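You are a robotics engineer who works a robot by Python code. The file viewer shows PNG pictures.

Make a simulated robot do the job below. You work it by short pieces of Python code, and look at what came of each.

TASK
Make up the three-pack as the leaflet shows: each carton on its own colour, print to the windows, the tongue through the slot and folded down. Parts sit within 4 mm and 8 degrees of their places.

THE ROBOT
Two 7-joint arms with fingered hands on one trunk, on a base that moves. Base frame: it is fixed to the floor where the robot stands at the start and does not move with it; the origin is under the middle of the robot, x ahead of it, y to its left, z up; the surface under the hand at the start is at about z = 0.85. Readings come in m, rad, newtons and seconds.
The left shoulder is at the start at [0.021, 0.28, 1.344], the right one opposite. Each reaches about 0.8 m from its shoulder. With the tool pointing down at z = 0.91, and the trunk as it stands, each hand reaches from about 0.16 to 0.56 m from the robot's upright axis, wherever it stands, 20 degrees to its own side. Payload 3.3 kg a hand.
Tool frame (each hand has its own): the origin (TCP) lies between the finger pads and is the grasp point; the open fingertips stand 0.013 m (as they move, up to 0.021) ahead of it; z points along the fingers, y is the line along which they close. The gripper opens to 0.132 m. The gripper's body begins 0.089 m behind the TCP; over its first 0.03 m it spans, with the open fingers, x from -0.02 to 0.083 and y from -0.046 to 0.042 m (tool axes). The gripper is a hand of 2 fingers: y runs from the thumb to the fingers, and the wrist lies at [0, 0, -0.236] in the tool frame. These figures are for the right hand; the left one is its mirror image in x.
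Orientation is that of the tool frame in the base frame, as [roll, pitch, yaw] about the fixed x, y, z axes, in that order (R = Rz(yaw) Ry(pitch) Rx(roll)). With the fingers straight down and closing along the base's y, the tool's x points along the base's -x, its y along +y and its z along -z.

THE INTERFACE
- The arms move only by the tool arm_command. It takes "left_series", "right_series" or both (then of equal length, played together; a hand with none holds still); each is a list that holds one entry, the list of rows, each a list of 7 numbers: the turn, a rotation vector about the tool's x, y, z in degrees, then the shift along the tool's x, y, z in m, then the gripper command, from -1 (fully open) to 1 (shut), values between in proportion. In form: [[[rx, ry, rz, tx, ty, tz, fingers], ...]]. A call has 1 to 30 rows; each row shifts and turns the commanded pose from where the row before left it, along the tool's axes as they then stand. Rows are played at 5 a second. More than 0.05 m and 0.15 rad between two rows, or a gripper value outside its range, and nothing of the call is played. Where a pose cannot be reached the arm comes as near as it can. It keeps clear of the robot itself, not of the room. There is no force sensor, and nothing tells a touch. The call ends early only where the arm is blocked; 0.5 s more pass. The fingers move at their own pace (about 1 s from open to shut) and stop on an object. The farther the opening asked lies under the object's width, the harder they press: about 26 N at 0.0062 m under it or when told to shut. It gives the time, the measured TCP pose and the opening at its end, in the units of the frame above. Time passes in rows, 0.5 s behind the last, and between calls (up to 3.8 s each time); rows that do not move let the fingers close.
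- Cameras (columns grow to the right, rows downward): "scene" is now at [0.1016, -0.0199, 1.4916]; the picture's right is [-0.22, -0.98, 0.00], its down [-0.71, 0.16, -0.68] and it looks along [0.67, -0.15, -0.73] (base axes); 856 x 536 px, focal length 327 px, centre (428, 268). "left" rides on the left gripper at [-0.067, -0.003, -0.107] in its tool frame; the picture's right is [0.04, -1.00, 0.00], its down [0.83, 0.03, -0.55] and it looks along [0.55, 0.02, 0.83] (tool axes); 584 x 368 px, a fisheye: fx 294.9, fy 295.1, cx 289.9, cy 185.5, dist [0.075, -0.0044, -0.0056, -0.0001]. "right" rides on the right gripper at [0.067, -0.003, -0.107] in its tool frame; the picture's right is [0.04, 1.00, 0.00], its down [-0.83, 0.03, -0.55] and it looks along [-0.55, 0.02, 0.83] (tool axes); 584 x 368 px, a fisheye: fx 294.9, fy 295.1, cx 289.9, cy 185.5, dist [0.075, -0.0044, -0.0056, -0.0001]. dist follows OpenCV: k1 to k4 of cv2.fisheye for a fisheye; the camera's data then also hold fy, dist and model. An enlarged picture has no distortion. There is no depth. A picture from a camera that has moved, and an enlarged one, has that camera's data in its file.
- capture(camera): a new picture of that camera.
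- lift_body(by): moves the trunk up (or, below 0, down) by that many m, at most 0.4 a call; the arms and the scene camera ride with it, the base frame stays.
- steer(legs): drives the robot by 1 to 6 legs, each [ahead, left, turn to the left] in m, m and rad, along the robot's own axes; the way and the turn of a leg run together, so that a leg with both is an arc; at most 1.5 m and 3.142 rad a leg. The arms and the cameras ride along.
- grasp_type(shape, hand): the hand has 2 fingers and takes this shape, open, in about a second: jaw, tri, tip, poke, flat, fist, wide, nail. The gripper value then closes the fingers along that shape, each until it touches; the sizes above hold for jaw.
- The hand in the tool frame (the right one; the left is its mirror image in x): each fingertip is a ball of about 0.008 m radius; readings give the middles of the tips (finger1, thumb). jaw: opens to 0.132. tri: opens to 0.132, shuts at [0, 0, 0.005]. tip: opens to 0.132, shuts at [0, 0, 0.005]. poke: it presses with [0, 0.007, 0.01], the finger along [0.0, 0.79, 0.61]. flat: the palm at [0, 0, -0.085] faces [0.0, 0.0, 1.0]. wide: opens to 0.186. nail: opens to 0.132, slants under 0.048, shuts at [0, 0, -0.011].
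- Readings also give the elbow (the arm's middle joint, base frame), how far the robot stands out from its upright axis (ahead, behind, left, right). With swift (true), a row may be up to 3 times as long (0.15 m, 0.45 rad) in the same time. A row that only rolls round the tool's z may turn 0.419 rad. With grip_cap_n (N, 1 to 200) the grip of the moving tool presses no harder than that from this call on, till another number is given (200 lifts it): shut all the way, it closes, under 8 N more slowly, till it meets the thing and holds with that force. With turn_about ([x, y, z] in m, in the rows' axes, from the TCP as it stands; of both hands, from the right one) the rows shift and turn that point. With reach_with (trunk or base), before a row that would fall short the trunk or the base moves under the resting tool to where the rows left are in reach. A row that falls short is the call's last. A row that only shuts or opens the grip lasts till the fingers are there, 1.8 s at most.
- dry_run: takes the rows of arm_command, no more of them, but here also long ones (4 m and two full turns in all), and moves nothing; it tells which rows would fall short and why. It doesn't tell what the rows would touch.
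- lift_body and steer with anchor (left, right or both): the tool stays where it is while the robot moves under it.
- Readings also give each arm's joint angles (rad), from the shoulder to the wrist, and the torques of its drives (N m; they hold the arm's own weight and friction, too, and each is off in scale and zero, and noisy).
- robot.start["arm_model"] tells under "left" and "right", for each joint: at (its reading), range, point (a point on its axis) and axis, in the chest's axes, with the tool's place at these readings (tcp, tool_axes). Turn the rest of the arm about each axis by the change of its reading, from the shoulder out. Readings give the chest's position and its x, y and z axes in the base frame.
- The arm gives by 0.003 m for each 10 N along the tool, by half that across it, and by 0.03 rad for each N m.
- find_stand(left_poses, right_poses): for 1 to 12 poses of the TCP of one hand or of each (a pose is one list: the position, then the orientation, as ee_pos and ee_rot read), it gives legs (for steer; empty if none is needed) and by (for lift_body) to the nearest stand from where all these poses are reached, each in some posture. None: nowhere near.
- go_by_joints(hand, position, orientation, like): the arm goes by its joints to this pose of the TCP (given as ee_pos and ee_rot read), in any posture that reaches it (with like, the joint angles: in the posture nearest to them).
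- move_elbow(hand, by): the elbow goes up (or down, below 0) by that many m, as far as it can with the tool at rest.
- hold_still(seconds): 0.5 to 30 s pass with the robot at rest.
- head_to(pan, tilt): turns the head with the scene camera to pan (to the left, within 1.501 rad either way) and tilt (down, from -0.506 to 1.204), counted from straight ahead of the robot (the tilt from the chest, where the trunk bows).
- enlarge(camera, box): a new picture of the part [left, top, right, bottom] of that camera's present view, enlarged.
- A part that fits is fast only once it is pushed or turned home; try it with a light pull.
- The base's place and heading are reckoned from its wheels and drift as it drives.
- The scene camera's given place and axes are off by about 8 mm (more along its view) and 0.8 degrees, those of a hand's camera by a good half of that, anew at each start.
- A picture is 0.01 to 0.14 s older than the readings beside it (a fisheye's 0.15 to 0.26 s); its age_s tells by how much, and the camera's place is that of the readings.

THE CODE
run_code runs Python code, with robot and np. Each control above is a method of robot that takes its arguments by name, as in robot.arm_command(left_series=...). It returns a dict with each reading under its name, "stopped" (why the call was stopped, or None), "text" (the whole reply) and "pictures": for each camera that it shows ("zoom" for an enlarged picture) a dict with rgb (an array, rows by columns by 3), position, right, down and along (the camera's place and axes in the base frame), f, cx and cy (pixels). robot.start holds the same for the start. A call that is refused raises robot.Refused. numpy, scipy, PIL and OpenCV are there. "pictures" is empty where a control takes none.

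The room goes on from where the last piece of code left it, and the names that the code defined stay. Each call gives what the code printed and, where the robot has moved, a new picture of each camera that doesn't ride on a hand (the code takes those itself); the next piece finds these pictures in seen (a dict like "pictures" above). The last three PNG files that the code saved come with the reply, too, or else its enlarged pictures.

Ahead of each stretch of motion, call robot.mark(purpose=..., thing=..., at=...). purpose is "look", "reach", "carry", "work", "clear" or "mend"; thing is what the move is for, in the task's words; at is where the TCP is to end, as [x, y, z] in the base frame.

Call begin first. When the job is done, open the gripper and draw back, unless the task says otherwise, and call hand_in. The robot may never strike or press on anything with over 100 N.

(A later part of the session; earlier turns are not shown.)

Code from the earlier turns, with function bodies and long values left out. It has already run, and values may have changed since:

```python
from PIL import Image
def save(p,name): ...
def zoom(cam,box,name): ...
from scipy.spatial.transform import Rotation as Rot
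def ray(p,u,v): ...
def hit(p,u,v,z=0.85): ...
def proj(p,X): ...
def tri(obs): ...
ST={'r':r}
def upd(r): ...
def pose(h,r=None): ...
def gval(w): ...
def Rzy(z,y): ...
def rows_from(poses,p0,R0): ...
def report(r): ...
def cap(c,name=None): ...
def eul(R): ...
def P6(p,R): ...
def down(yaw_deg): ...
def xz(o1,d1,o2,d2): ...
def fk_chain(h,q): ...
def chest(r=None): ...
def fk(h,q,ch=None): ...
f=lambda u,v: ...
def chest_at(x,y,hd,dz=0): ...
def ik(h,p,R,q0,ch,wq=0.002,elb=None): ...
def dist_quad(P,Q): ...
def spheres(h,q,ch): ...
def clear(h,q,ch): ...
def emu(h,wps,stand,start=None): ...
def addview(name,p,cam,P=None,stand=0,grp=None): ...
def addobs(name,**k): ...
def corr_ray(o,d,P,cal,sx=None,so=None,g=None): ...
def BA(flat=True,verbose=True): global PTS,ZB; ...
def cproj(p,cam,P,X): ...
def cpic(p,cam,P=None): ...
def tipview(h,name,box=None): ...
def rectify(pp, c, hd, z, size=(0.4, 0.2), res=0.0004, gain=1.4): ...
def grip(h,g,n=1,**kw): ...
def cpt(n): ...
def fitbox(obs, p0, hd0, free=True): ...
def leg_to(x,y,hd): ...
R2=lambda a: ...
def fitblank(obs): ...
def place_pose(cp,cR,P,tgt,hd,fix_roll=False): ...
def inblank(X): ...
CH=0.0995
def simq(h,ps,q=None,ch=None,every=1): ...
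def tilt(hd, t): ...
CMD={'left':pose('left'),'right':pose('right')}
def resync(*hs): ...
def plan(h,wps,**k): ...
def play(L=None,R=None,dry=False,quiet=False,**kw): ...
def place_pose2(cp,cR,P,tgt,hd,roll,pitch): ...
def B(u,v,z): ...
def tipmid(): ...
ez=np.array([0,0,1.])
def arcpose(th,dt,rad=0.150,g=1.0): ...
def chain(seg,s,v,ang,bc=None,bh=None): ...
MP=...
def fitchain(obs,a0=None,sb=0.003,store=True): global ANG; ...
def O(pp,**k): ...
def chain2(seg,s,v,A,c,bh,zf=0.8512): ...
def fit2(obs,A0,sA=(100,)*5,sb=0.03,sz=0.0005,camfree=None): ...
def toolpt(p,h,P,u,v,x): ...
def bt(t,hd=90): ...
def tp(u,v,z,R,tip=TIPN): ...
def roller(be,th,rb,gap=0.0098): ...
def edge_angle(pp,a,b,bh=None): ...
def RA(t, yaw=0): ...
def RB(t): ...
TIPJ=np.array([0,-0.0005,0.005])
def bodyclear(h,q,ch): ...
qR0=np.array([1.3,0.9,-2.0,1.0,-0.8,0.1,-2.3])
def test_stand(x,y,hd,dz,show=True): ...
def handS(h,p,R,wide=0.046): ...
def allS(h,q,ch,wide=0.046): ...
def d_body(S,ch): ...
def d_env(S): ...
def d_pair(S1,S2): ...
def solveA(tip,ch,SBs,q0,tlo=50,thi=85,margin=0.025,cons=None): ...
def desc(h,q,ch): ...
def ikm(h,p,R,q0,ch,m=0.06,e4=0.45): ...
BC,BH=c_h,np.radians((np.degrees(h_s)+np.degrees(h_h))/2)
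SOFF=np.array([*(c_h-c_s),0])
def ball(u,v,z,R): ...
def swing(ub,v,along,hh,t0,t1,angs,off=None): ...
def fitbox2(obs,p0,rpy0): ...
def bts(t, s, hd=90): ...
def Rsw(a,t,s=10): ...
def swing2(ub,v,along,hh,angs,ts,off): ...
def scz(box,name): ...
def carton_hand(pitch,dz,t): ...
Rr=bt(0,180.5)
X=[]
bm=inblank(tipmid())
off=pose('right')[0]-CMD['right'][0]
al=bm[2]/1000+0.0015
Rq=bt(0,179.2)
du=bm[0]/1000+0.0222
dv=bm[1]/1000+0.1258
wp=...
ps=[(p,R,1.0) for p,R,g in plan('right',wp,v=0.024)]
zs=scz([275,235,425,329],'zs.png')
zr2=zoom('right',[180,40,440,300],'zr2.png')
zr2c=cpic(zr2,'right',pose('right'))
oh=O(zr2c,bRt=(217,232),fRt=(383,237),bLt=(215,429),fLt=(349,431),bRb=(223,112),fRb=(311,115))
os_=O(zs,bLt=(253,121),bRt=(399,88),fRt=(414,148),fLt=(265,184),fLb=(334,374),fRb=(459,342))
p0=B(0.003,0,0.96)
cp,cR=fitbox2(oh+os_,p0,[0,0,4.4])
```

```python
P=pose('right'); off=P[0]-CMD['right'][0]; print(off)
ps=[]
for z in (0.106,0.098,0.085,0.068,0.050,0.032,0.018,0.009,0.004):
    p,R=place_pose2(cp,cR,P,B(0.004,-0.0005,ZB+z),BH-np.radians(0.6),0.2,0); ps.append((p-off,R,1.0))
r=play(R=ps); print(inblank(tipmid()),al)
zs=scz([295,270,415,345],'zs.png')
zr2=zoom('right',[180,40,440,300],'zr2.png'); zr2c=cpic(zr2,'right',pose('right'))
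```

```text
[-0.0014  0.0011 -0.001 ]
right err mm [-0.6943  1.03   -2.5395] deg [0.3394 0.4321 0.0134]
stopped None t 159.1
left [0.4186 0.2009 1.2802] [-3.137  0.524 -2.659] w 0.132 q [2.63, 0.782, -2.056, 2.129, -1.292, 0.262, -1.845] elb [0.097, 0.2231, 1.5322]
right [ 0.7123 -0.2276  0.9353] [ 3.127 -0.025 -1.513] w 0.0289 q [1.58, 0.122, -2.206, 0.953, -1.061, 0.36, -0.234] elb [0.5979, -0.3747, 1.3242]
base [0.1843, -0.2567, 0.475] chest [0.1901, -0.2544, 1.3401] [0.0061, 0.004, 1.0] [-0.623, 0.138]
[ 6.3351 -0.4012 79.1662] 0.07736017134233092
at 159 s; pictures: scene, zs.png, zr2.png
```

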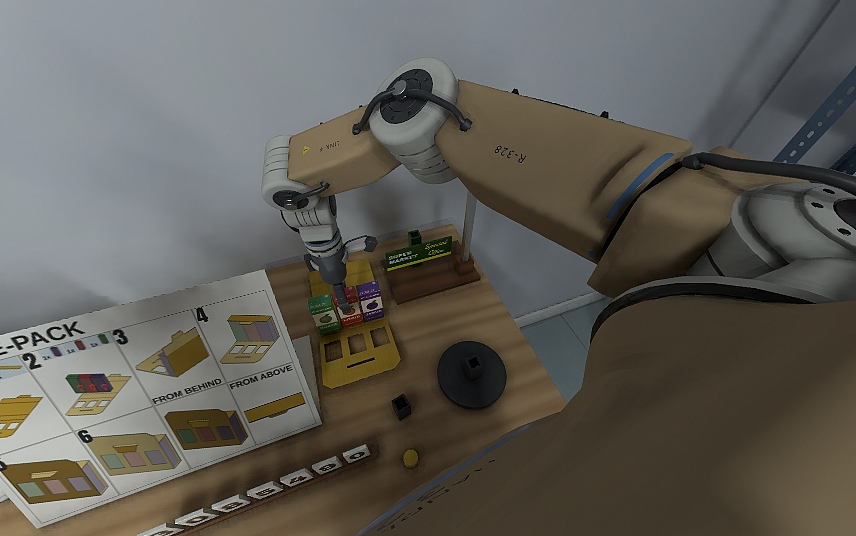

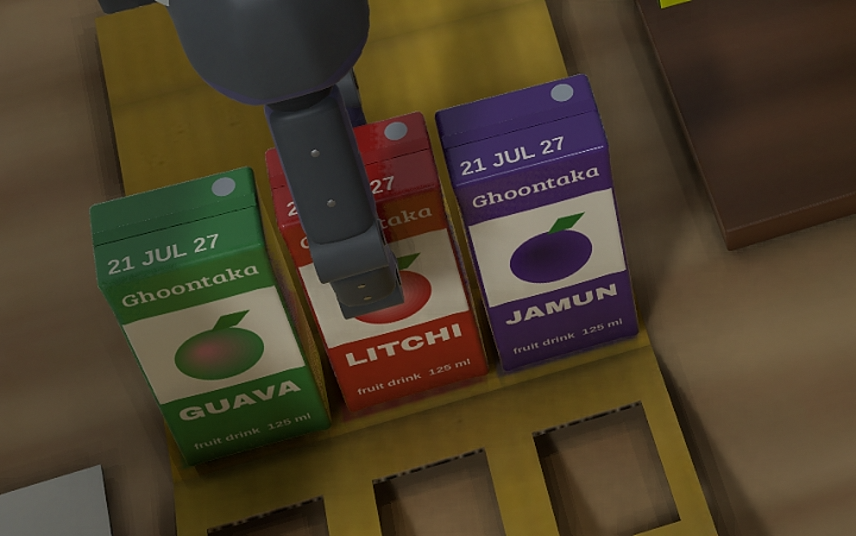

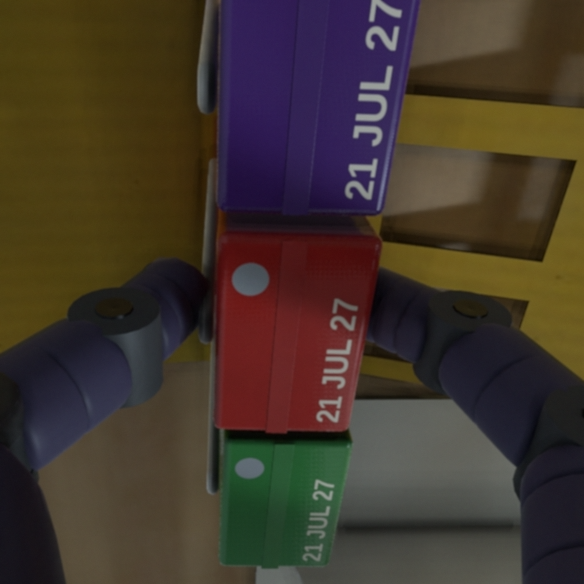

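```python
pc,Rc=CMD['right']
r=play(R=[(pc-0.0021*ez,Rc,1.0)]); print(inblank(tipmid()))
robot.mark(purpose='clear',thing='red carton',at=[float(x) for x in pc+0.06*ez])
r=grip('right',gval(0.05),grip_cap_n=12)
zs=scz([295,270,415,345],'zs.png')
zr2=zoom('right',[180,40,440,300],'zr2.png'); zr2c=cpic(zr2,'right',pose('right'))
```

```text
right err mm [-0.2943  1.63   -0.6395] deg [0.2853 0.3718 0.0721]
stopped None t 159.5
left [0.4186 0.2009 1.2802] [-3.137  0.524 -2.659] w 0.132 q [2.63, 0.782, -2.056, 2.129, -1.292, 0.262, -1.845] elb [0.097, 0.2231, 1.5322]
right [ 0.7127 -0.227   0.9351] [ 3.128 -0.026 -1.512] w 0.0289 q [1.578, 0.122, -2.206, 0.951, -1.059, 0.36, -0.234] elb [0.5979, -0.3747, 1.3242]
base [0.1843, -0.2567, 0.475] chest [0.1901, -0.2544, 1.3401] [0.0061, 0.004, 1.0] [-0.623, 0.138]
[ 6.7849  0.161  78.966 ]
stopped None t 160.5
left [0.4186 0.2009 1.2801] [-3.137  0.524 -2.659] w 0.132 q [2.63, 0.782, -2.056, 2.128, -1.292, 0.262, -1.845] elb [0.097, 0.2231, 1.5322]
right [ 0.7121 -0.2276  0.9343] [ 3.128 -0.026 -1.512] w 0.05 q [1.576, 0.12, -2.208, 0.948, -1.058, 0.36, -0.234] elb [0.5959, -0.3757, 1.3264]
base [0.1843, -0.2567, 0.475] chest [0.19, -0.2544, 1.3401] [0.006, 0.004, 1.0] [-0.623, 0.138]
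[[0.0, 0.0329, 0.0051], [-0.0002, -0.034, 0.0056]]
at 161 s; pictures: scene, zs.png, zr2.png
```

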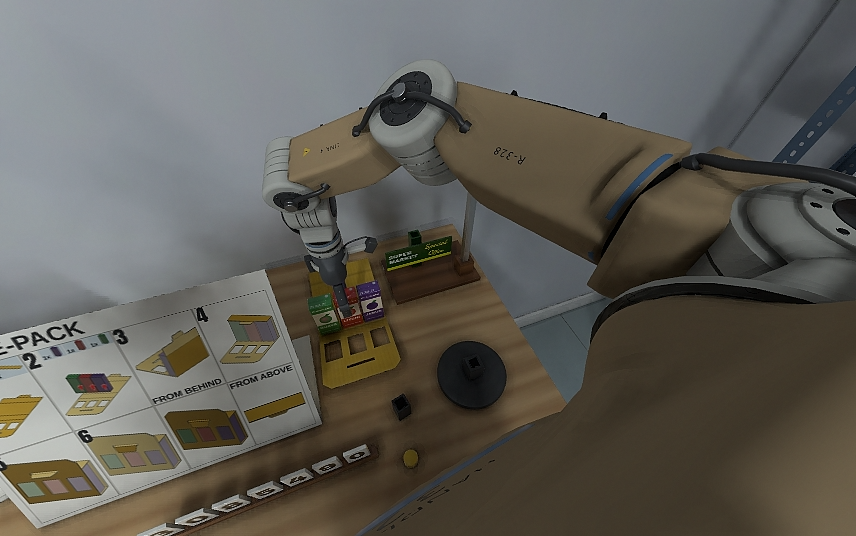

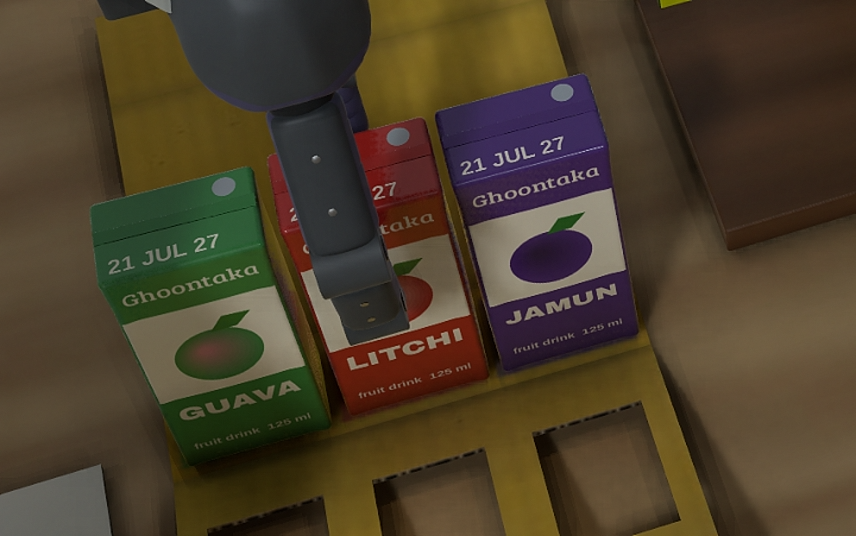

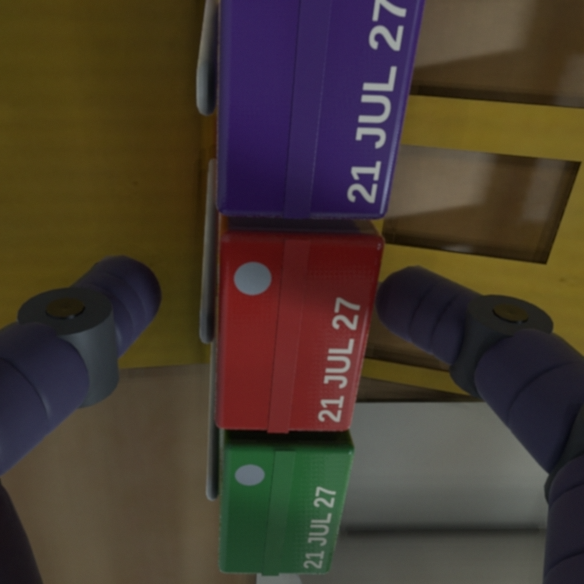

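```python
OLD=(BC.copy(),BH)
SLV=B(-0.225,-0.05,0.895); DISC=B(-0.195,-0.2,0.9)
BC=BC+R2(BH)@np.array([0.0045,-0.0005]); BH=BH-np.radians(0.6)
eu=np.array([np.cos(BH),np.sin(BH),0]); ev=np.array([-np.sin(BH),np.cos(BH),0])
print(BC,np.degrees(BH))
sc=cpic(seen['scene'],'scene'); sc['position']=sc['position']+SOFF
for n,(u,v,z) in dict(rackR=(378,448,0.86),rackRtop=(366,444,0.895),rackM=(200,507,0.895),sleeve=(400,402,0.895),cap=(410,457,0.86),sock=(473,363,0.9)).items(): print(n,hit(sc,u,v,z).round(3),inblank(hit(sc,u,v,z)).round(0))
def RAr(t,yaw,roll=0): return RA(t,yaw)@Rot.from_euler('z',roll,degrees=True).as_matrix()
def ballA(u,v,z,R): return tp(u,v,z,R,TIPJ)
x0,y0,h0=ST['r']['robot x, y, heading']
def seqtest(h,K,q,ch,wide=0.046):
    out={}
    for n,(p,R) in K.items():
        q,e=ik(h,p,R,q,ch); S,_,_=allS(h,q,ch,wide); out[n]=(q,S)
        print(' ',n,q.round(2),round(e,4),'env',d_env(S).min().round(3),d_env(S).argmin(),'body',d_body(S,ch).min().round(3),'low',(S[15:,2]-S[15:,3]).min().round(3),'elb',fk(h,q,ch)[2][3].round(2))
    return out
def mkA(t1,y1,t3,y3,t4,y4,roll=0):
    K={}
    for n,(u,v,z,t,y) in dict(A1=(-0.004,0,0.959,t1,y1),A2=(-0.0225,0,0.92,t1,y1),A2b=(-0.12,0.01,0.945,(t1+t3)/2,(y1+y3)/2),A3a=(-0.175,0.015,0.872,t3,y3),A3=(-0.147,0.015,0.872,t3,y3),A3b=(-0.105,0.008,0.945,(t4+t3)/2,(y4+y3)/2),A4=(-0.029,0,0.975,t4,y4),A5=(-0.031,0,0.94,t4,y4)).items():
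        R=RAr(t,y,roll); K[n]=(ballA(u,v,z,R),R)
    return K
def mkB(t0=32,t1=18,t2=2):
    K={}
    for n,(u,z,t) in dict(Bh=(0.196,0.93,t0),Ba=(0.196,0.8625,t0),B0=(0.1735,0.8625,t0),B1=(0.135,0.952,t1),B2=(0.03,1.003,t2),B3=(-0.003,0.9645,0)).items():
        R=RB(t); K[n]=(tp(u,0,z,R),R)
    return K
for dz in (-0.10,-0.15):
    ch=chest_at(x0,y0,h0,dz); print('dz',dz)
    oB=seqtest('right',mkB(),qR0.copy(),ch)
    oA=seqtest('left',mkA(62,-10,50,-10,65,-5),np.array(ST['r']['left_joint angles']),ch)
```

```text
[ 0.7101 -0.228 ] 3.827152699918552
rackR [ 0.437 -0.242  0.86 ] [-274.    5.    8.]
rackRtop [ 0.439 -0.226  0.895] [-270.   20.   43.]
rackM [0.421 0.017 0.895] [-272.  264.   43.]
sleeve [ 0.489 -0.293  0.895] [-224.  -50.   43.]
cap [ 0.409 -0.291  0.86 ] [-304.  -43.    8.]
sock [ 0.522 -0.441  0.9  ] [-202. -200.   48.]
dz -0.1
  Bh [ 1.4   0.06 -1.15  0.19 -0.84 -0.61 -2.98] 0.0035 env 0.101 11 body 0.226 low 0.926 elb [ 0.58 -0.36  1.2 ]
  Ba [ 1.26  0.05 -1.22  0.2  -0.69 -0.54 -2.98] 0.0147 env 0.093 10 body 0.216 low 0.861 elb [ 0.58 -0.36  1.16]
  B0 [ 1.27  0.05 -1.25  0.23 -0.74 -0.56 -2.91] 0.0 env 0.084 10 body 0.215 low 0.858 elb [ 0.57 -0.36  1.16]
  B1 [ 1.47  0.06 -0.83  0.16 -1.14 -0.84 -2.98] 0.0019 env 0.099 11 body 0.231 low 0.949 elb [ 0.59 -0.36  1.23]
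  B2 [ 1.52  0.03 -0.01  0.05 -1.45 -1.57 -2.88] 0.0157 env 0.084 21 body 0.234 low 0.999 elb [ 0.59 -0.37  1.26]
  B3 [ 1.45  0.   -0.09  0.05 -1.45 -1.49 -2.85] 0.0304 env 0.063 24 body 0.23 low 0.958 elb [ 0.59 -0.36  1.24]
  A1 [ 1.35 -0.38 -1.9   1.14 -0.37 -0.86 -2.65] 0.0002 env 0.029 19 body 0.127 low 0.959 elb [ 0.36 -0.    1.18]
  A2 [ 1.28 -0.38 -2.01  1.15 -0.25 -0.9  -2.68] 0.0 env 0.031 19 body 0.115 low 0.92 elb [ 0.35 -0.    1.16]
  A2b [ 1.1  -0.17 -1.64  1.66 -0.63 -1.3  -2.73] 0.0 env 0.028 17 body 0.057 low 0.947 elb [0.33 0.05 1.11]
  A3a [ 1.01 -0.15 -1.8   1.69 -0.57 -1.32 -2.67] 0.0 env 0.032 17 body 0.036 low 0.876 elb [0.32 0.05 1.09]
  A3 [ 1.06 -0.17 -1.8   1.59 -0.54 -1.22 -2.69] 0.0 env 0.02 17 body 0.061 low 0.876 elb [0.32 0.04 1.1 ]
  A3b [ 1.13 -0.22 -1.69  1.59 -0.56 -1.29 -2.71] 0.0 env 0.028 17 body 0.063 low 0.946 elb [0.34 0.04 1.12]
  A4 [ 1.28 -0.35 -1.82  1.28 -0.34 -1.12 -2.72] 0.0 env 0.036 19 body 0.103 low 0.974 elb [0.35 0.   1.16]
  A5 [ 1.24 -0.38 -1.95  1.21 -0.23 -1.08 -2.72] 0.0 env 0.034 19 body 0.099 low 0.939 elb [ 0.35 -0.    1.15]
dz -0.15
  Bh [ 1.5   0.06 -1.11  0.18 -0.95 -0.66 -2.97] 0.0004 env 0.102 11 body 0.229 low 0.926 elb [ 0.59 -0.36  1.18]
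  Ba [ 1.36  0.06 -1.17  0.19 -0.8  -0.59 -2.98] 0.0057 env 0.098 10 body 0.224 low 0.859 elb [ 0.58 -0.36  1.14]
  B0 [ 1.32  0.18 -1.19  0.52 -0.94 -0.71 -2.77] 0.0 env 0.095 10 body 0.231 low 0.858 elb [ 0.59 -0.39  1.13]
  B1 [ 1.55  0.07 -0.7   0.16 -1.23 -0.97 -2.98] 0.0019 env 0.098 11 body 0.233 low 0.949 elb [ 0.59 -0.36  1.21]
  B2 [ 1.57  0.01  0.37  0.05 -1.45 -1.96 -2.88] 0.0149 env 0.084 21 body 0.235 low 1.001 elb [ 0.59 -0.37  1.22]
  B3 [ 1.5  -0.02  0.33  0.05 -1.45 -1.91 -2.85] 0.0328 env 0.065 24 body 0.232 low 0.96 elb [ 0.59 -0.37  1.2 ]
  A1 [ 1.5  -0.38 -1.82  1.22 -0.58 -0.85 -2.47] 0.0002 env 0.029 19 body 0.128 low 0.959 elb [0.36 0.   1.17]
  A2 [ 1.44 -0.38 -1.92  1.26 -0.49 -0.91 -2.47] 0.0 env 0.031 19 body 0.116 low 0.92 elb [0.36 0.   1.15]
  A2b [ 1.43 -0.34 -1.65  1.66 -1.28 -1.09 -1.9 ] 0.0001 env 0.028 17 body 0.053 low 0.947 elb [0.36 0.01 1.15]
  A3a [ 1.26 -0.35 -1.76  1.7  -1.39 -1.17 -1.75] 0.0 env 0.032 17 body 0.016 low 0.876 elb [0.35 0.   1.11]
  A3 [ 1.35 -0.34 -1.81  1.64 -1.14 -1.07 -1.93] 0.0 env 0.02 17 body 0.044 low 0.876 elb [0.36 0.01 1.13]
  A3b [ 1.45 -0.38 -1.69  1.58 -1.22 -1.1  -1.91] 0.0 env 0.028 17 body 0.057 low 0.946 elb [0.36 0.   1.16]
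  A4 [ 1.43 -0.38 -1.71  1.33 -0.7  -1.1  -2.42] 0.0001 env 0.036 19 body 0.102 low 0.974 elb [0.36 0.   1.15]
  A5 [ 1.37 -0.38 -1.82  1.3  -0.53 -1.1  -2.51] 0.0 env 0.034 19 body 0.101 low 0.939 elb [ 0.36 -0.    1.14]
at 161 s; pictures: none, as the robot has not moved
```

```python
import itertools,time
def colgap(x,y,hd):
    c=np.array([[x,y]])+np.array([[1,1],[1,-1]])*0.097@R2(hd).T
    return (0.311-0.095*c[:,1]-c[:,0]).min()
print(colgap(x0,y0,h0))
def mkB(t0=30,t1=18,t2=2):
    K={}
    for n,(u,z,t) in dict(B3=(-0.003,0.9645,0),B2=(0.03,1.003,t2),B1=(0.135,0.952,t1),B0=(0.175,0.8625,t0)).items():
        R=RB(t); K[n]=(tp(u,0,z,R),R)
    return K
qRs=np.array([1.6,0.3,-2.2,1.1,-1.0,0.3,-1.8]); qLs=np.array([1.4,-0.3,-1.85,1.25,-0.5,-0.9,-2.5])
KB_=mkB(); KA_=mkA(62,-12,50,-8,65,-8)
t_=time.time()
for x,y,hd,dz in [(x0,y0,27.2,-0.15),(x0,y0,27.2,-0.2),(0.19,-0.26,27,-0.15),(0.19,-0.26,27,-0.2),(0.19,-0.24,27,-0.15),(0.19,-0.23,22,-0.15),(0.195,-0.21,18,-0.15),(0.185,-0.27,32,-0.15),(0.185,-0.29,36,-0.15)]:
    ch=chest_at(x,y,np.radians(hd),dz); s=''
    q=qRs
    for n,(p,R) in KB_.items():
        q,e=ikm('right',p,R,q,ch); s+=' %s %.0f'%(n,e*1000)
    qb=q
    q=qLs
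    for n in ('A1','A2','A3','A4'):
        p,R=KA_[n]; q,e=ikm('left',p,R,q,ch); s+=' %s %.0f'%(n,e*1000)
    print((round(x,3),round(y,3),hd,dz),'gap %.3f'%colgap(x,y,np.radians(hd)),s,qb.round(2))
print(time.time()-t_)
```

```text
0.02444373526519744
(0.184, -0.257, 27.2, -0.15) gap 0.024  B3 0 B2 0 B1 0 B0 0 A1 0 A2 0 A3 0 A4 0 [ 1.57  0.01 -2.49  0.55 -0.78  0.25 -1.86]
(0.184, -0.257, 27.2, -0.2) gap 0.024  B3 0 B2 0 B1 0 B0 0 A1 0 A2 0 A3 9 A4 0 [ 1.71  0.05 -2.42  0.68 -0.87  0.23 -1.88]
(0.19, -0.26, 27, -0.15) gap 0.019  B3 0 B2 0 B1 0 B0 0 A1 0 A2 0 A3 0 A4 0 [ 1.58  0.   -2.47  0.58 -0.79  0.22 -1.85]
(0.19, -0.26, 27, -0.2) gap 0.019  B3 0 B2 0 B1 0 B0 0 A1 0 A2 0 A3 10 A4 0 [ 1.73  0.04 -2.46  0.72 -0.84  0.24 -1.82]
(0.19, -0.24, 27, -0.15) gap 0.017  B3 0 B2 0 B1 0 B0 0 A1 0 A2 0 A3 0 A4 0 [ 1.62  0.11 -2.39  0.74 -0.81  0.11 -1.87]
(0.19, -0.23, 22, -0.15) gap 0.022  B3 0 B2 0 B1 0 B0 2 A1 0 A2 0 A3 0 A4 0 [ 1.54 -0.07 -2.51  0.45 -0.76  0.3  -1.91]
(0.195, -0.21, 18, -0.15) gap 0.020  B3 0 B2 0 B1 4 B0 5 A1 0 A2 0 A3 0 A4 0 [ 1.54 -0.11 -2.51  0.45 -0.73  0.3  -1.94]
(0.185, -0.27, 32, -0.15) gap 0.021  B3 0 B2 0 B1 0 B0 0 A1 0 A2 0 A3 0 A4 0 [ 1.64  0.16 -2.38  0.78 -0.83  0.08 -1.83]
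(0.185, -0.29, 36, -0.15) gap 0.020  B3 0 B2 0 B1 0 B0 0 A1 5 A2 0 A3 0 A4 0 [ 1.66  0.24 -2.36  0.87 -0.86  0.02 -1.78]
5.626838207244873
at 161 s; pictures: none, as the robot has not moved
```

```python
def emu2(h,wps,dz):
    ps=[(np.array(p)-dz*ez,R,-1) for p,R in wps]
    rows=rows_from(ps,*pose(h))
    try: return robot.dry_run(**{h+'_series':[rows]})['text']
    except Exception as e: return str(e)
Rh=RB(25)
for dz in (-0.16,):
    print(emu2('right',[(tp(0.14,0,0.99,Rh),Rh),(tp(0.175,0,0.90,RB(30)),RB(30)),KB_['B0'],(tp(0.185,0,0.8625,RB(30)),RB(30)),KB_['B1'],KB_['B2'],KB_['B3']],dz))
    Ra=RAr(55,-15)
    print(emu2('left',[(ballA(-0.17,0.05,1.10,Ra),Ra),(ballA(-0.06,0.0,1.0,KA_['A1'][1]),KA_['A1'][1])]+[KA_[n] for n in KA_],dz))
```

```text
every row is in reach
right fingertips at the last pose, as now bent (base frame): [[0.708, -0.262, 1.11], [0.704, -0.195, 1.11]]
left hand would fall short: row 2, 5 (row 2: the arm would meet the robot's body; short by 0.126 m and 0.105 rad; the last pose is in reach with the trunk moved by -0.05 m; with reach_with the robot looks for a place from which the rows are in reach)
left fingertips at the last pose, as now bent (base frame): [[0.685, -0.157, 1.101], [0.674, -0.306, 1.1]]
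at 161 s; pictures: scene
```

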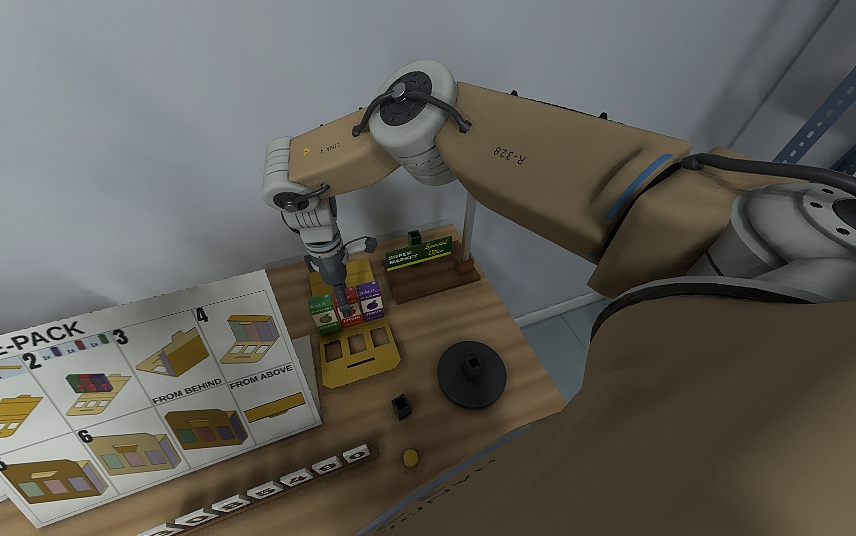

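```python
def emu3(L,R,dz):
    a={}
    for h,w in (('left',L),('right',R)):
        a[h+'_series']=[rows_from([(np.array(p)-dz*ez,Rm,1.0 if h=='left' else 0.7) for p,Rm in w],*pose(h))]
    try: return robot.dry_run(**a)['text']
    except Exception as e: return str(e)
Ra=RAr(55,-15); Bh=(tp(0.175,0,0.93,RB(30)),RB(30))
Lw=[(ballA(-0.17,0.05,1.10,Ra),Ra),(ballA(-0.06,0.0,1.0,KA_['A1'][1]),KA_['A1'][1]),KA_['A1'],KA_['A1'],KA_['A1']]+[KA_[n] for n in ('A2','A2b','A3a','A3','A3b','A4','A5')]
Rw=[(tp(0.14,0,0.99,Rh),Rh),Bh,KB_['B0'],KB_['B1'],KB_['B2']]+[KB_['B3']]*7
for dz in (-0.16,-0.13): print(dz,emu3(Lw,Rw,dz))
```

```text
-0.16 left hand would fall short: row 2, 3, 4, 5, 6, 7, 8, 9, 10, 11, 12 (row 2: the arm would meet the robot's body; short by 0.124 m and 0.105 rad; the last pose is in reach with the trunk moved by -0.05 m; with reach_with the robot looks for a place from which the rows are in reach)
left fingertips at the last pose, as now bent (base frame): [[0.685, -0.157, 1.101], [0.674, -0.306, 1.1]]
right fingertips at the last pose, as now bent (base frame): [[0.708, -0.262, 1.11], [0.704, -0.195, 1.11]]
-0.13 left hand would fall short: row 1, 2, 3, 4, 5, 12 (row 1: the arm would meet the robot's body; short by 0.046 m and 0.087 rad; the last pose is in reach with the trunk moved by -0.05 m; with reach_with the robot looks for a place from which the rows are in reach)
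left fingertips at the last pose, as now bent (base frame): [[0.685, -0.157, 1.071], [0.674, -0.306, 1.07]]
right fingertips at the last pose, as now bent (base frame): [[0.709, -0.262, 1.08], [0.704, -0.195, 1.08]]
at 161 s; pictures: scene
```

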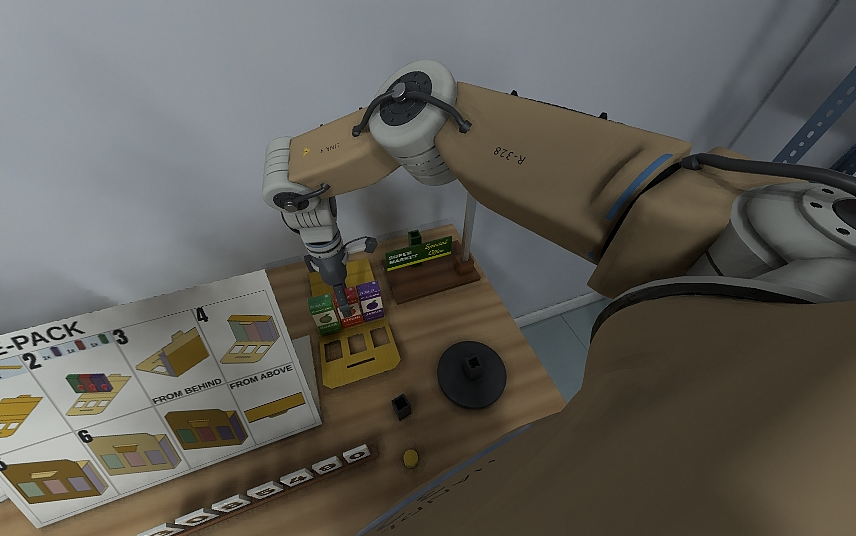

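```python
DZ=-0.16
pc,Rc=CMD['right']; g50=gval(0.05)
Bh=(tp(0.172,0,0.925,RB(30)),RB(30))
from scipy.spatial.transform import Slerp
sl=Slerp([0,1],Rot.from_matrix([Rc,Bh[1]]))
pa=pc+0.045*ez; pb=Bh[0]-DZ*ez
ps=[(pc+0.015*ez,Rc,g50),(pa,Rc,g50)]
for s in np.linspace(0,1,13)[1:]:
    ps.append((pa+(pb-pa)*s+0.02*np.sin(np.pi*s)*ez*0.5,sl(s).as_matrix(),g50+(-1-g50)*s))
print(np.round(rows_from(ps,*CMD['right']),3)[:4])
q=np.array(ST['r']['right_joint angles']); ch=chest()
for p,R,g in ps:
    q,e=ik('right',p,R,q,ch); S,_,_=allS('right',q,ch,0.064); print(inblank(p).round(0),q.round(2),round(e,4),round(d_env(S).min(),3),'umax',(((S[:,:2]-BC)@eu[:2])+S[:,3]).max().round(3))
d=play(R=ps,dry=True)
```

```text
[[ 0.     0.     0.     0.     0.    -0.015  0.242]
 [ 0.     0.     0.     0.001  0.    -0.03   0.242]
 [ 2.112  1.864 -7.312  0.    -0.014 -0.011  0.139]
 [ 2.112  1.864 -7.312  0.002 -0.015 -0.01   0.035]]
[ 3. -1. 99.] [ 1.61  0.12 -2.21  0.95 -1.08  0.38 -0.24] 0.0 0.058 umax 0.072
[  3.  -1. 129.] [ 1.68  0.14 -2.19  1.01 -1.13  0.4  -0.23] 0.0 0.062 umax 0.072
[ 17.  -1. 140.] [ 1.71  0.09 -2.26  0.95 -1.12  0.44 -0.36] 0.0 0.063 umax 0.085
[ 32.  -1. 150.] [ 1.73  0.04 -2.33  0.91 -1.1   0.48 -0.48] 0.0 0.066 umax 0.096
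[ 47.  -1. 160.] [ 1.75  0.01 -2.4   0.88 -1.08  0.51 -0.59] 0.0 0.071 umax 0.106
[ 61.  -1. 169.] [ 1.77 -0.02 -2.46  0.86 -1.05  0.52 -0.7 ] 0.0 0.077 umax 0.115
[ 76.  -1. 178.] [ 1.79 -0.04 -2.52  0.85 -1.01  0.53 -0.81] 0.0 0.084 umax 0.124
[ 90.  -1. 187.] [ 1.8  -0.05 -2.55  0.84 -0.99  0.51 -0.93] 0.0 0.092 umax 0.131
[105.  -1. 194.] [ 1.81 -0.05 -2.55  0.83 -0.98  0.48 -1.07] 0.0 0.1 umax 0.145
[119.  -1. 201.] [ 1.81 -0.04 -2.55  0.82 -0.96  0.44 -1.2 ] 0.0 0.11 umax 0.159
[134.  -0. 207.] [ 1.82 -0.02 -2.55  0.82 -0.93  0.39 -1.33] 0.0 0.12 umax 0.172
[148.  -0. 213.] [ 1.82  0.   -2.55  0.83 -0.89  0.35 -1.46] 0.0 0.131 umax 0.184
[163.  -0. 219.] [ 1.83  0.03 -2.55  0.83 -0.85  0.32 -1.6 ] 0.0 0.144 umax 0.196
[177.  -0. 224.] [ 1.83  0.05 -2.55  0.83 -0.8   0.29 -1.74] 0.0 0.157 umax 0.206
every row is in reach
right fingertips at the last pose, as now bent (base frame): [[0.891, -0.249, 1.07], [0.887, -0.182, 1.07]]
at 161 s; pictures: scene
```

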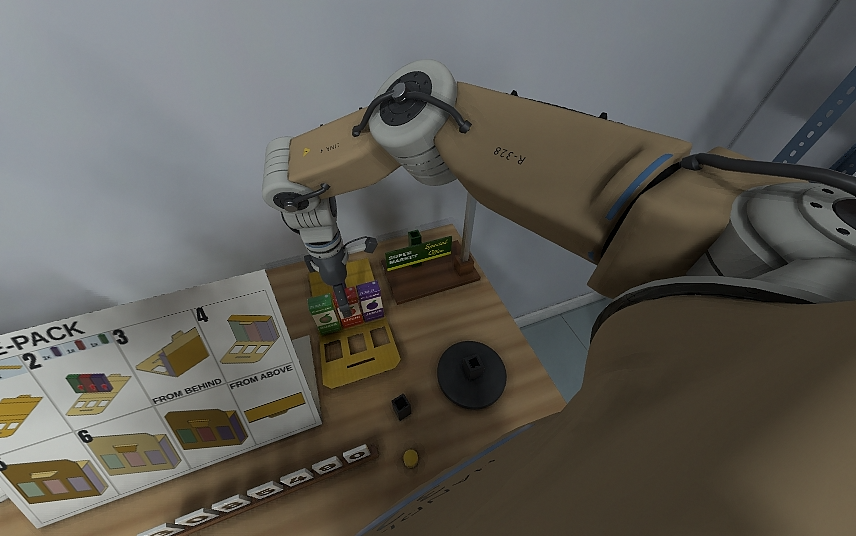

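```python
robot.mark(purpose='reach',thing='tongue of the three-pack blank',at=[float(x) for x in KB_['B0'][0]])
r=play(R=ps)
for dz in (-0.16,-0.13): print(dz,emu2('left',Lw,dz))
zs=scz([280,240,430,334],'zs.png')
zs2=scz([290,300,440,394],'zs2.png')
zr2=zoom('right',[150,0,450,300],'zr2.png'); zr2c=cpic(zr2,'right',pose('right'))
```

```text
right err mm [-0.4022 -0.313  -1.4469] deg [ 0.161   0.2745 -0.115 ]
stopped None t 164.3
left [0.4187 0.2008 1.2802] [-3.137  0.524 -2.659] w 0.132 q [2.63, 0.782, -2.056, 2.131, -1.29, 0.26, -1.843] elb [0.0992, 0.2219, 1.5322]
right [ 0.8867 -0.2169  1.0742] [-3.138 -0.519  0.063] w 0.1322 q [1.768, 0.122, -2.243, 0.787, -0.995, 0.106, -1.944] elb [0.5949, -0.3777, 1.3804]
base [0.1843, -0.2567, 0.475] chest [0.1905, -0.2557, 1.3405] [0.0062, 0.0039, 1.0] [-0.623, 0.138]
-0.16 left hand would fall short: row 2, 3, 7 (row 2: the arm would meet the robot's body; short by 0.126 m and 0.105 rad; the last pose is in reach with the trunk moved by -0.05 m; with reach_with the robot looks for a place from which the rows are in reach)
left fingertips at the last pose, as now bent (base frame): [[0.685, -0.157, 1.1], [0.674, -0.305, 1.1]]
-0.13 left hand would fall short: row 1, 2, 3, 12 (row 1: the arm would meet the robot's body; short by 0.048 m and 0.087 rad; the last pose is in reach with the trunk moved by -0.05 m; with reach_with the robot looks for a place from which the rows are in reach)
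left fingertips at the last pose, as now bent (base frame): [[0.685, -0.157, 1.07], [0.674, -0.305, 1.07]]
at 164 s; pictures: scene, zs.png, zs2.png, zr2.png
```

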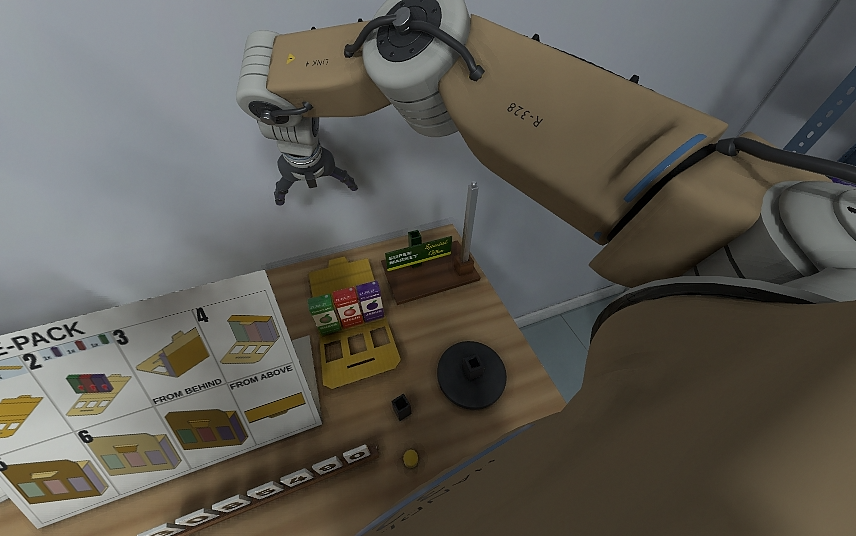

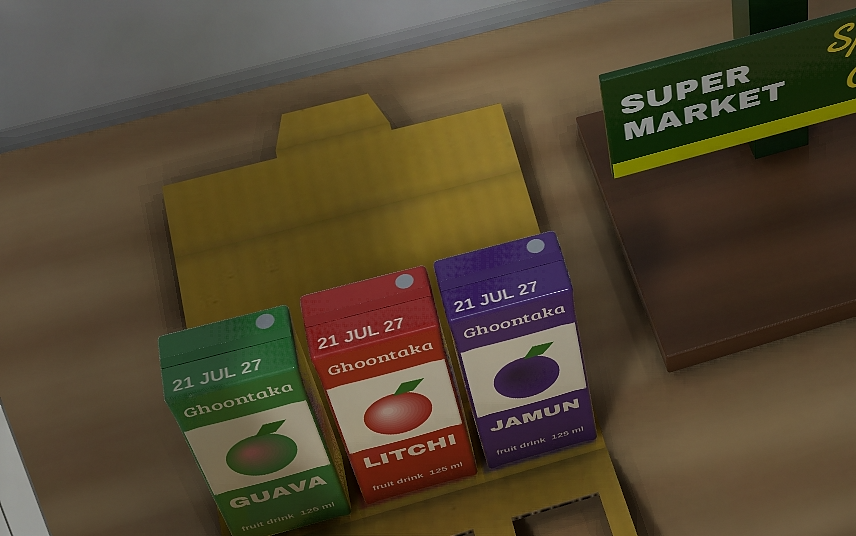

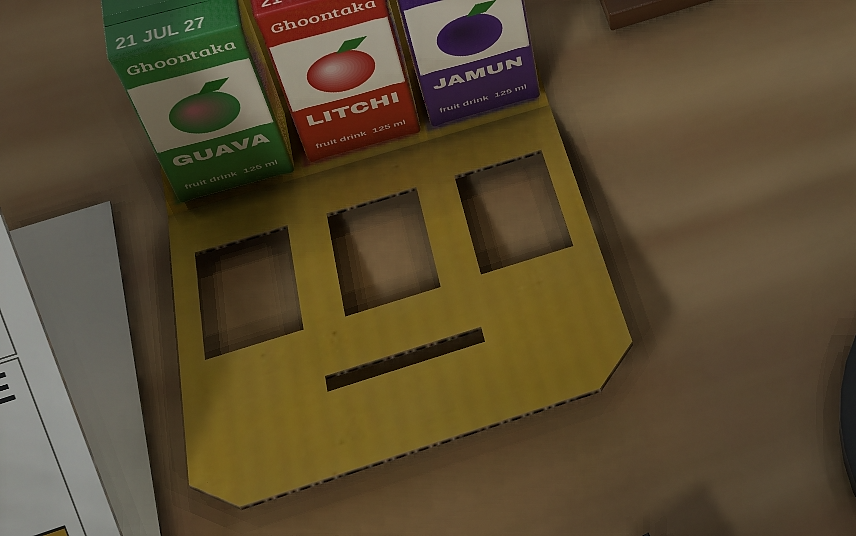

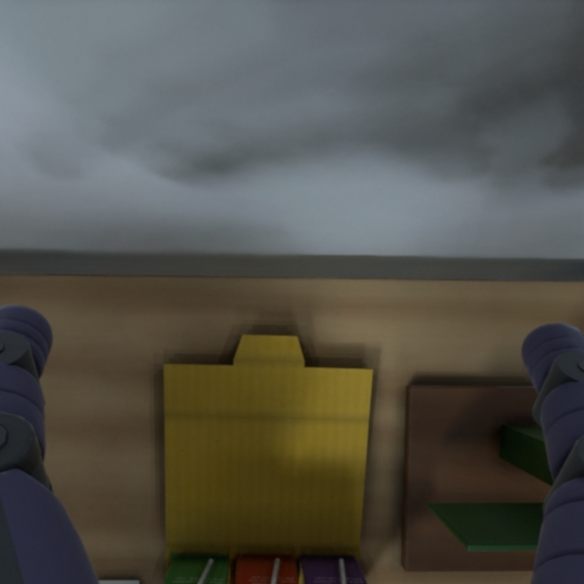

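```python
o1=O(zs,topL=(163,185),topR=(501,103),trL=(276,158),trR=(392,129),tongL=(281,114),tongR=(367,94))
o2=O(zs2,FLs=(188,485),FLf=(241,507),FRf=(600,389),FRs=(632,343),snL=(327,391),snR=(484,342),sfL=(325,376),sfR=(481,327),wLfL=(195,254),wLfR=(287,226),wLnL=(205,359),wLnR=(303,329),wMfL=(327,214),wMfR=(415,188),wMnL=(345,316),wMnR=(440,286),wRfL=(455,177),wRfR=(541,151),wRnL=(481,273),wRnR=(573,245))
o3=O(zr2c,topL=(163,364),topR=(373,369),trL=(233,365),trR=(305,367),tongL=(242,335),tongR=(297,336))
A_,c_,b_=fit2(o1+o2,[17,0,8,10,10],sA=(100,0.3,100,3,3)); print(inblank([*c_,0]))
A_,c_,b_=fit2(o1+o2+o3,[17,0,8,10,10],sA=(100,0.3,100,3,3)); print(inblank([*c_,0]))
for n in ('topL','topR','tongL','tongR'):
    X=tri([(pp,u,v) for pp,m,u,v in o1+o3 if m==n]); print(n,X if not isinstance(X,np.ndarray) else inblank(X).round(1), inblank(chain2(*MP[n],A_,c_,b_)).round(1))
```

```text
front,base,back,lid,tongue [16.5  0.   5.7  9.9  9.9] +- [0.6 0.3 1.3 3.  2.8] centre [ 0.7081 -0.2278] 3.96 zf 0.8512 rms 0.23
[  -1.9445    0.346  -851.542 ]
front,base,back,lid,tongue [16.7 -0.   5.6 10.1  9.8] +- [0.4 0.3 1.2 2.9 2.7] centre [ 0.7078 -0.227 ] 4.4 zf 0.8512 rms 0.58
[  -2.1622    1.2155 -851.542 ]
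topL (array([ 0.8629, -0.1417,  0.8693]), [0.0015893964740878318, 0.001589396474087859]) [158.   77.1  16.5]
topR (array([ 0.8736, -0.2895,  0.8674]), [0.0012076026922498936, 0.001207602692250083]) [159.5 -71.5  16.5]
tongL (array([ 0.8885, -0.1945,  0.8722]), [0.0012362353852437892, 0.0012362353852437033]) [180.4  22.4  20.3]
tongR (array([ 0.8916, -0.2326,  0.8711]), [0.0010587227822637145, 0.0010587227822638093]) [180.8 -16.4  20.3]
at 164 s; pictures: none, as the robot has not moved
```

```python
def interp(P0,P1,n):
    sl=Slerp([0,1],Rot.from_matrix([P0[1],P1[1]])); return [(P0[0]+(P1[0]-P0[0])*s,sl(s).as_matrix()) for s in np.linspace(0,1,n+1)[1:]]
def short(t): return t.split('\n')[0][:150]
pL=pose('left')
for dz in (-0.16,-0.19):
  for y1 in (-12,-18,-24):
    K=mkA(62,y1,50,y1+4,65,y1)
    A0=(ballA(-0.05,0,0.99,K['A1'][1]),K['A1'][1])
    st=(pL[0]+dz*ez,pL[1])
    w=interp(st,A0,10)+interp(A0,K['A1'],2)+interp(K['A1'],K['A2'],1)+interp(K['A2'],K['A2b'],3)+interp(K['A2b'],K['A3a'],3)+[K['A3']]+interp(K['A3'],K['A3b'],3)+interp(K['A3b'],K['A4'],3)+[K['A5']]
    env=[d_env(handS('left',*K[n])).min().round(3) for n in K]
    print(dz,y1,short(emu2('left',w,dz)),env)
for t in (30,34):
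    print(short(emu2('right',[(tp(0.192,0,0.90,RB(t)),RB(t)),(tp(0.192,0,0.871,RB(t)),RB(t)),(tp(0.188,0,0.861,RB(t)),RB(t))],-0.16)))
```

```text
-0.16 -12 left hand would fall short: row 9, 10, 16, 17 (row 9: the arm would meet the robot's body; short by 0.041 m and 0.052 rad; another posture of the arm  [np.float64(0.027), np.float64(0.027), np.float64(0.028), np.float64(0.034), np.float64(0.022), np.float64(0.026), np.float64(0.024), np.float64(0.024)]
-0.16 -18 left hand would fall short: row 12 (row 12: the arm would meet the robot's body; short by 0.008 m and 0.0 rad; another posture of the arm reaches the  [np.float64(0.015), np.float64(0.014), np.float64(0.023), np.float64(0.029), np.float64(0.018), np.float64(0.022), np.float64(0.015), np.float64(0.016)]
-0.16 -24 every row is in reach [np.float64(0.002), np.float64(0.001), np.float64(0.019), np.float64(0.024), np.float64(0.015), np.float64(0.019), np.float64(0.006), np.float64(0.008)]
-0.19 -12 left hand would fall short: row 9, 10, 15, 16, 17, 18, 19, 20, 21, 22, 23 (row 9: the arm would meet the robot's body; short by 0.025 m and 0.035 rad; [np.float64(0.027), np.float64(0.027), np.float64(0.028), np.float64(0.034), np.float64(0.022), np.float64(0.026), np.float64(0.024), np.float64(0.024)]
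-0.19 -18 left hand would fall short: row 10, 17, 18, 19 (row 10: the arm would meet the robot's body; short by 0.016 m and 0.035 rad; another posture of the ar [np.float64(0.015), np.float64(0.014), np.float64(0.023), np.float64(0.029), np.float64(0.018), np.float64(0.022), np.float64(0.015), np.float64(0.016)]
-0.19 -24 every row is in reach [np.float64(0.002), np.float64(0.001), np.float64(0.019), np.float64(0.024), np.float64(0.015), np.float64(0.019), np.float64(0.006), np.float64(0.008)]
every row is in reach
every row is in reach
at 164 s; pictures: scene
```

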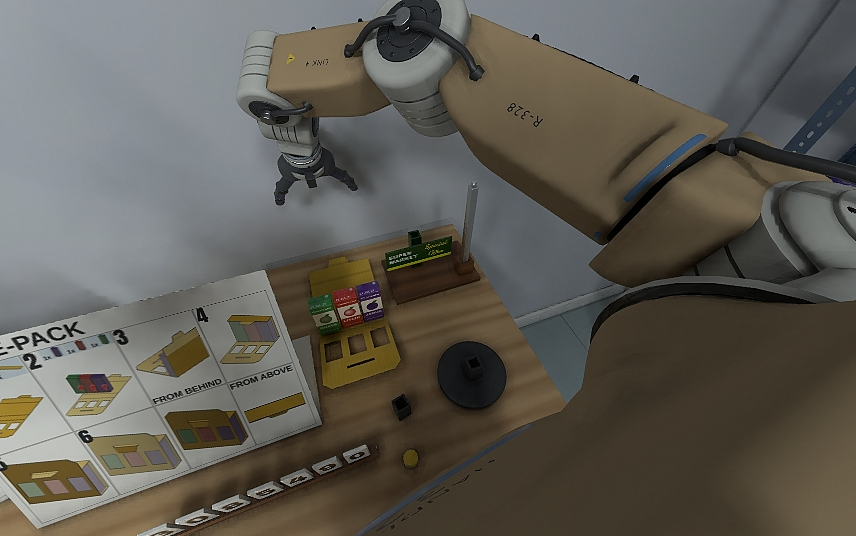

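```python
def emu4(h,wps,stand):
    x,y,hd,dz=stand; c,C=chest_at(x,y,np.radians(hd),dz); c0,C0=chest_at(x0,y0,h0,0); M=C0@C.T
    ws=[(c0+M@(np.array(p)-c),M@R) for p,R in wps]
    if h=='left': ws=interp(pose(h),ws[0],8)+ws[1:]
    rows=rows_from([(p,R,1.0 if h=='left' else 0.7) for p,R in ws],*pose(h))
    try: t=robot.dry_run(**{h+'_series':[rows]})['text']
    except Exception as e: t=str(e)
    return t.split('\n')[0].replace(h+' hand would fall short:','')[:110]
def mkA2(t1,y1,t3,y3,t4,y4):
    K={}
    for n,(u,v,z,t,y) in dict(A0=(-0.04,-0.008,0.985,t1,y1),A1=(-0.004,-0.008,0.959,t1,y1),A2=(-0.025,-0.008,0.925,t1,y1),A2b=(-0.12,0.0,0.935,(t1+t3)/2,(y1+y3)/2),A3a=(-0.175,0.005,0.872,t3,y3),A3=(-0.147,0.005,0.872,t3,y3),A3b=(-0.105,0.0,0.945,(t4+t3)/2,(y4+y3)/2),A4=(-0.031,-0.008,0.975,t4,y4),A5=(-0.033,-0.008,0.94,t4,y4)).items():
        R=RAr(t,y); K[n]=(ballA(u,v,z,R),R)
    return K
def seqA(K): return [K['A0']]+interp(K['A0'],K['A1'],2)+interp(K['A1'],K['A2'],2)+interp(K['A2'],K['A2b'],3)+interp(K['A2b'],K['A3a'],3)+[K['A3']]+interp(K['A3'],K['A3b'],3)+interp(K['A3b'],K['A4'],3)+[K['A5']]
seqB=[(tp(u,0,z,RB(t)),RB(t)) for u,z,t in [(0.185,0.92,31),(0.192,0.89,31),(0.192,0.871,31),(0.188,0.861,31),(0.172,0.861,31),(0.165,0.905,27),(0.135,0.952,20),(0.09,0.987,10),(0.03,1.003,2),(-0.003,0.9645,0)]]
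K=mkA2(62,-16,50,-16,65,-16); print([d_env(handS('left',*K[n])).min().round(3) for n in K])
for st in [(x0,y0,27.2,-0.16),(0.195,-0.26,27,-0.16),(0.195,-0.275,27,-0.16),(0.195,-0.275,27,-0.18),(0.197,-0.26,24,-0.16),(0.197,-0.27,24,-0.18),(0.195,-0.29,29,-0.16)]:
    leg=R2(np.radians(st[2])).T@(np.array([0.377,-0.56])-st[:2])
    print(np.round(st,3),'gap %.3f'%colgap(st[0],st[1],np.radians(st[2])),'leg',leg.round(3)); print('   L',emu4('left',seqA(K),st)); print('   R',emu4('right',seqB,st))
print(robot.start['stands out'])
```

```text
[np.float64(0.03), np.float64(0.027), np.float64(0.028), np.float64(0.031), np.float64(0.035), np.float64(0.026), np.float64(0.03), np.float64(0.026), np.float64(0.026)]
[ 0.184 -0.257 27.2   -0.16 ] gap 0.024 leg [ 0.033 -0.358]
   L  row 8 (row 8: the arm would meet the robot's body; short by 0.066 m and 0.105 rad; another posture of the arm
   R every row is in reach
[ 0.195 -0.26  27.    -0.16 ] gap 0.014 leg [ 0.026 -0.35 ]
   L  row 8 (row 8: the arm would meet the robot's body; short by 0.052 m and 0.087 rad; another posture of the arm
   R every row is in reach
[ 0.195 -0.275 27.    -0.16 ] gap 0.016 leg [ 0.033 -0.337]
   L  row 8 (row 8: the arm would meet the robot's body; short by 0.031 m and 0.052 rad; another posture of the arm
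   R every row is in reach
[ 0.195 -0.275 27.    -0.18 ] gap 0.016 leg [ 0.033 -0.337]
   L  row 8, 18 (row 8: the arm would meet the robot's body; short by 0.029 m and 0.052 rad; another posture of the
   R every row is in reach
[ 0.197 -0.26  24.    -0.16 ] gap 0.015 leg [ 0.042 -0.347]
   L  row 8 (row 8: the arm would meet the robot's body; short by 0.03 m and 0.052 rad; another posture of the arm 
   R every row is in reach
[ 0.197 -0.27  24.    -0.18 ] gap 0.016 leg [ 0.046 -0.338]
   L  row 8, 17, 18 (row 8: the arm would meet the robot's body; short by 0.009 m and 0.017 rad; another posture of
   R  row 2, 3, 4 (row 2: joint 3 at its end (1 is at the shoulder); short by 0.008 m and 0.0 rad; another posture 
[ 0.195 -0.29  29.    -0.16 ] gap 0.015 leg [ 0.028 -0.324]
   L every row is in reach
   R every row is in reach
[0.49, 0.28, 0.342, 0.452]
at 164 s; pictures: scene
```

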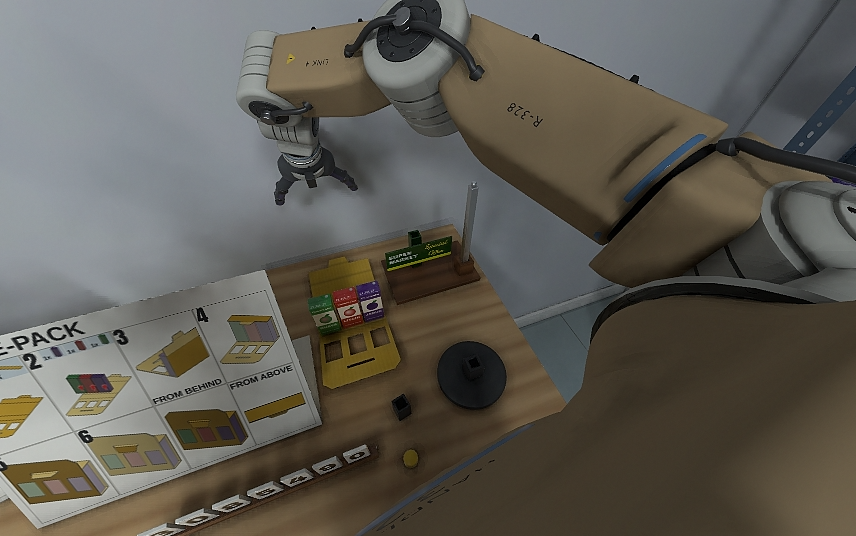

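```python
pl=cap('left','l1.png')
im=Image.fromarray((pl['rgb'].astype(float)*1.6).clip(0,255).astype(np.uint8)).resize((1168,736),Image.BICUBIC); im.save('l1.png')
print(pl['position'],pl['along'],pl['right'],pl['down'])
```

```text
[0.4239 0.2    1.4075] [-0.0634 -0.0141 -0.9979] [ 0.4278 -0.9037 -0.0144] [-0.9016 -0.4278  0.0633]
at 164 s; pictures: l1.png
```

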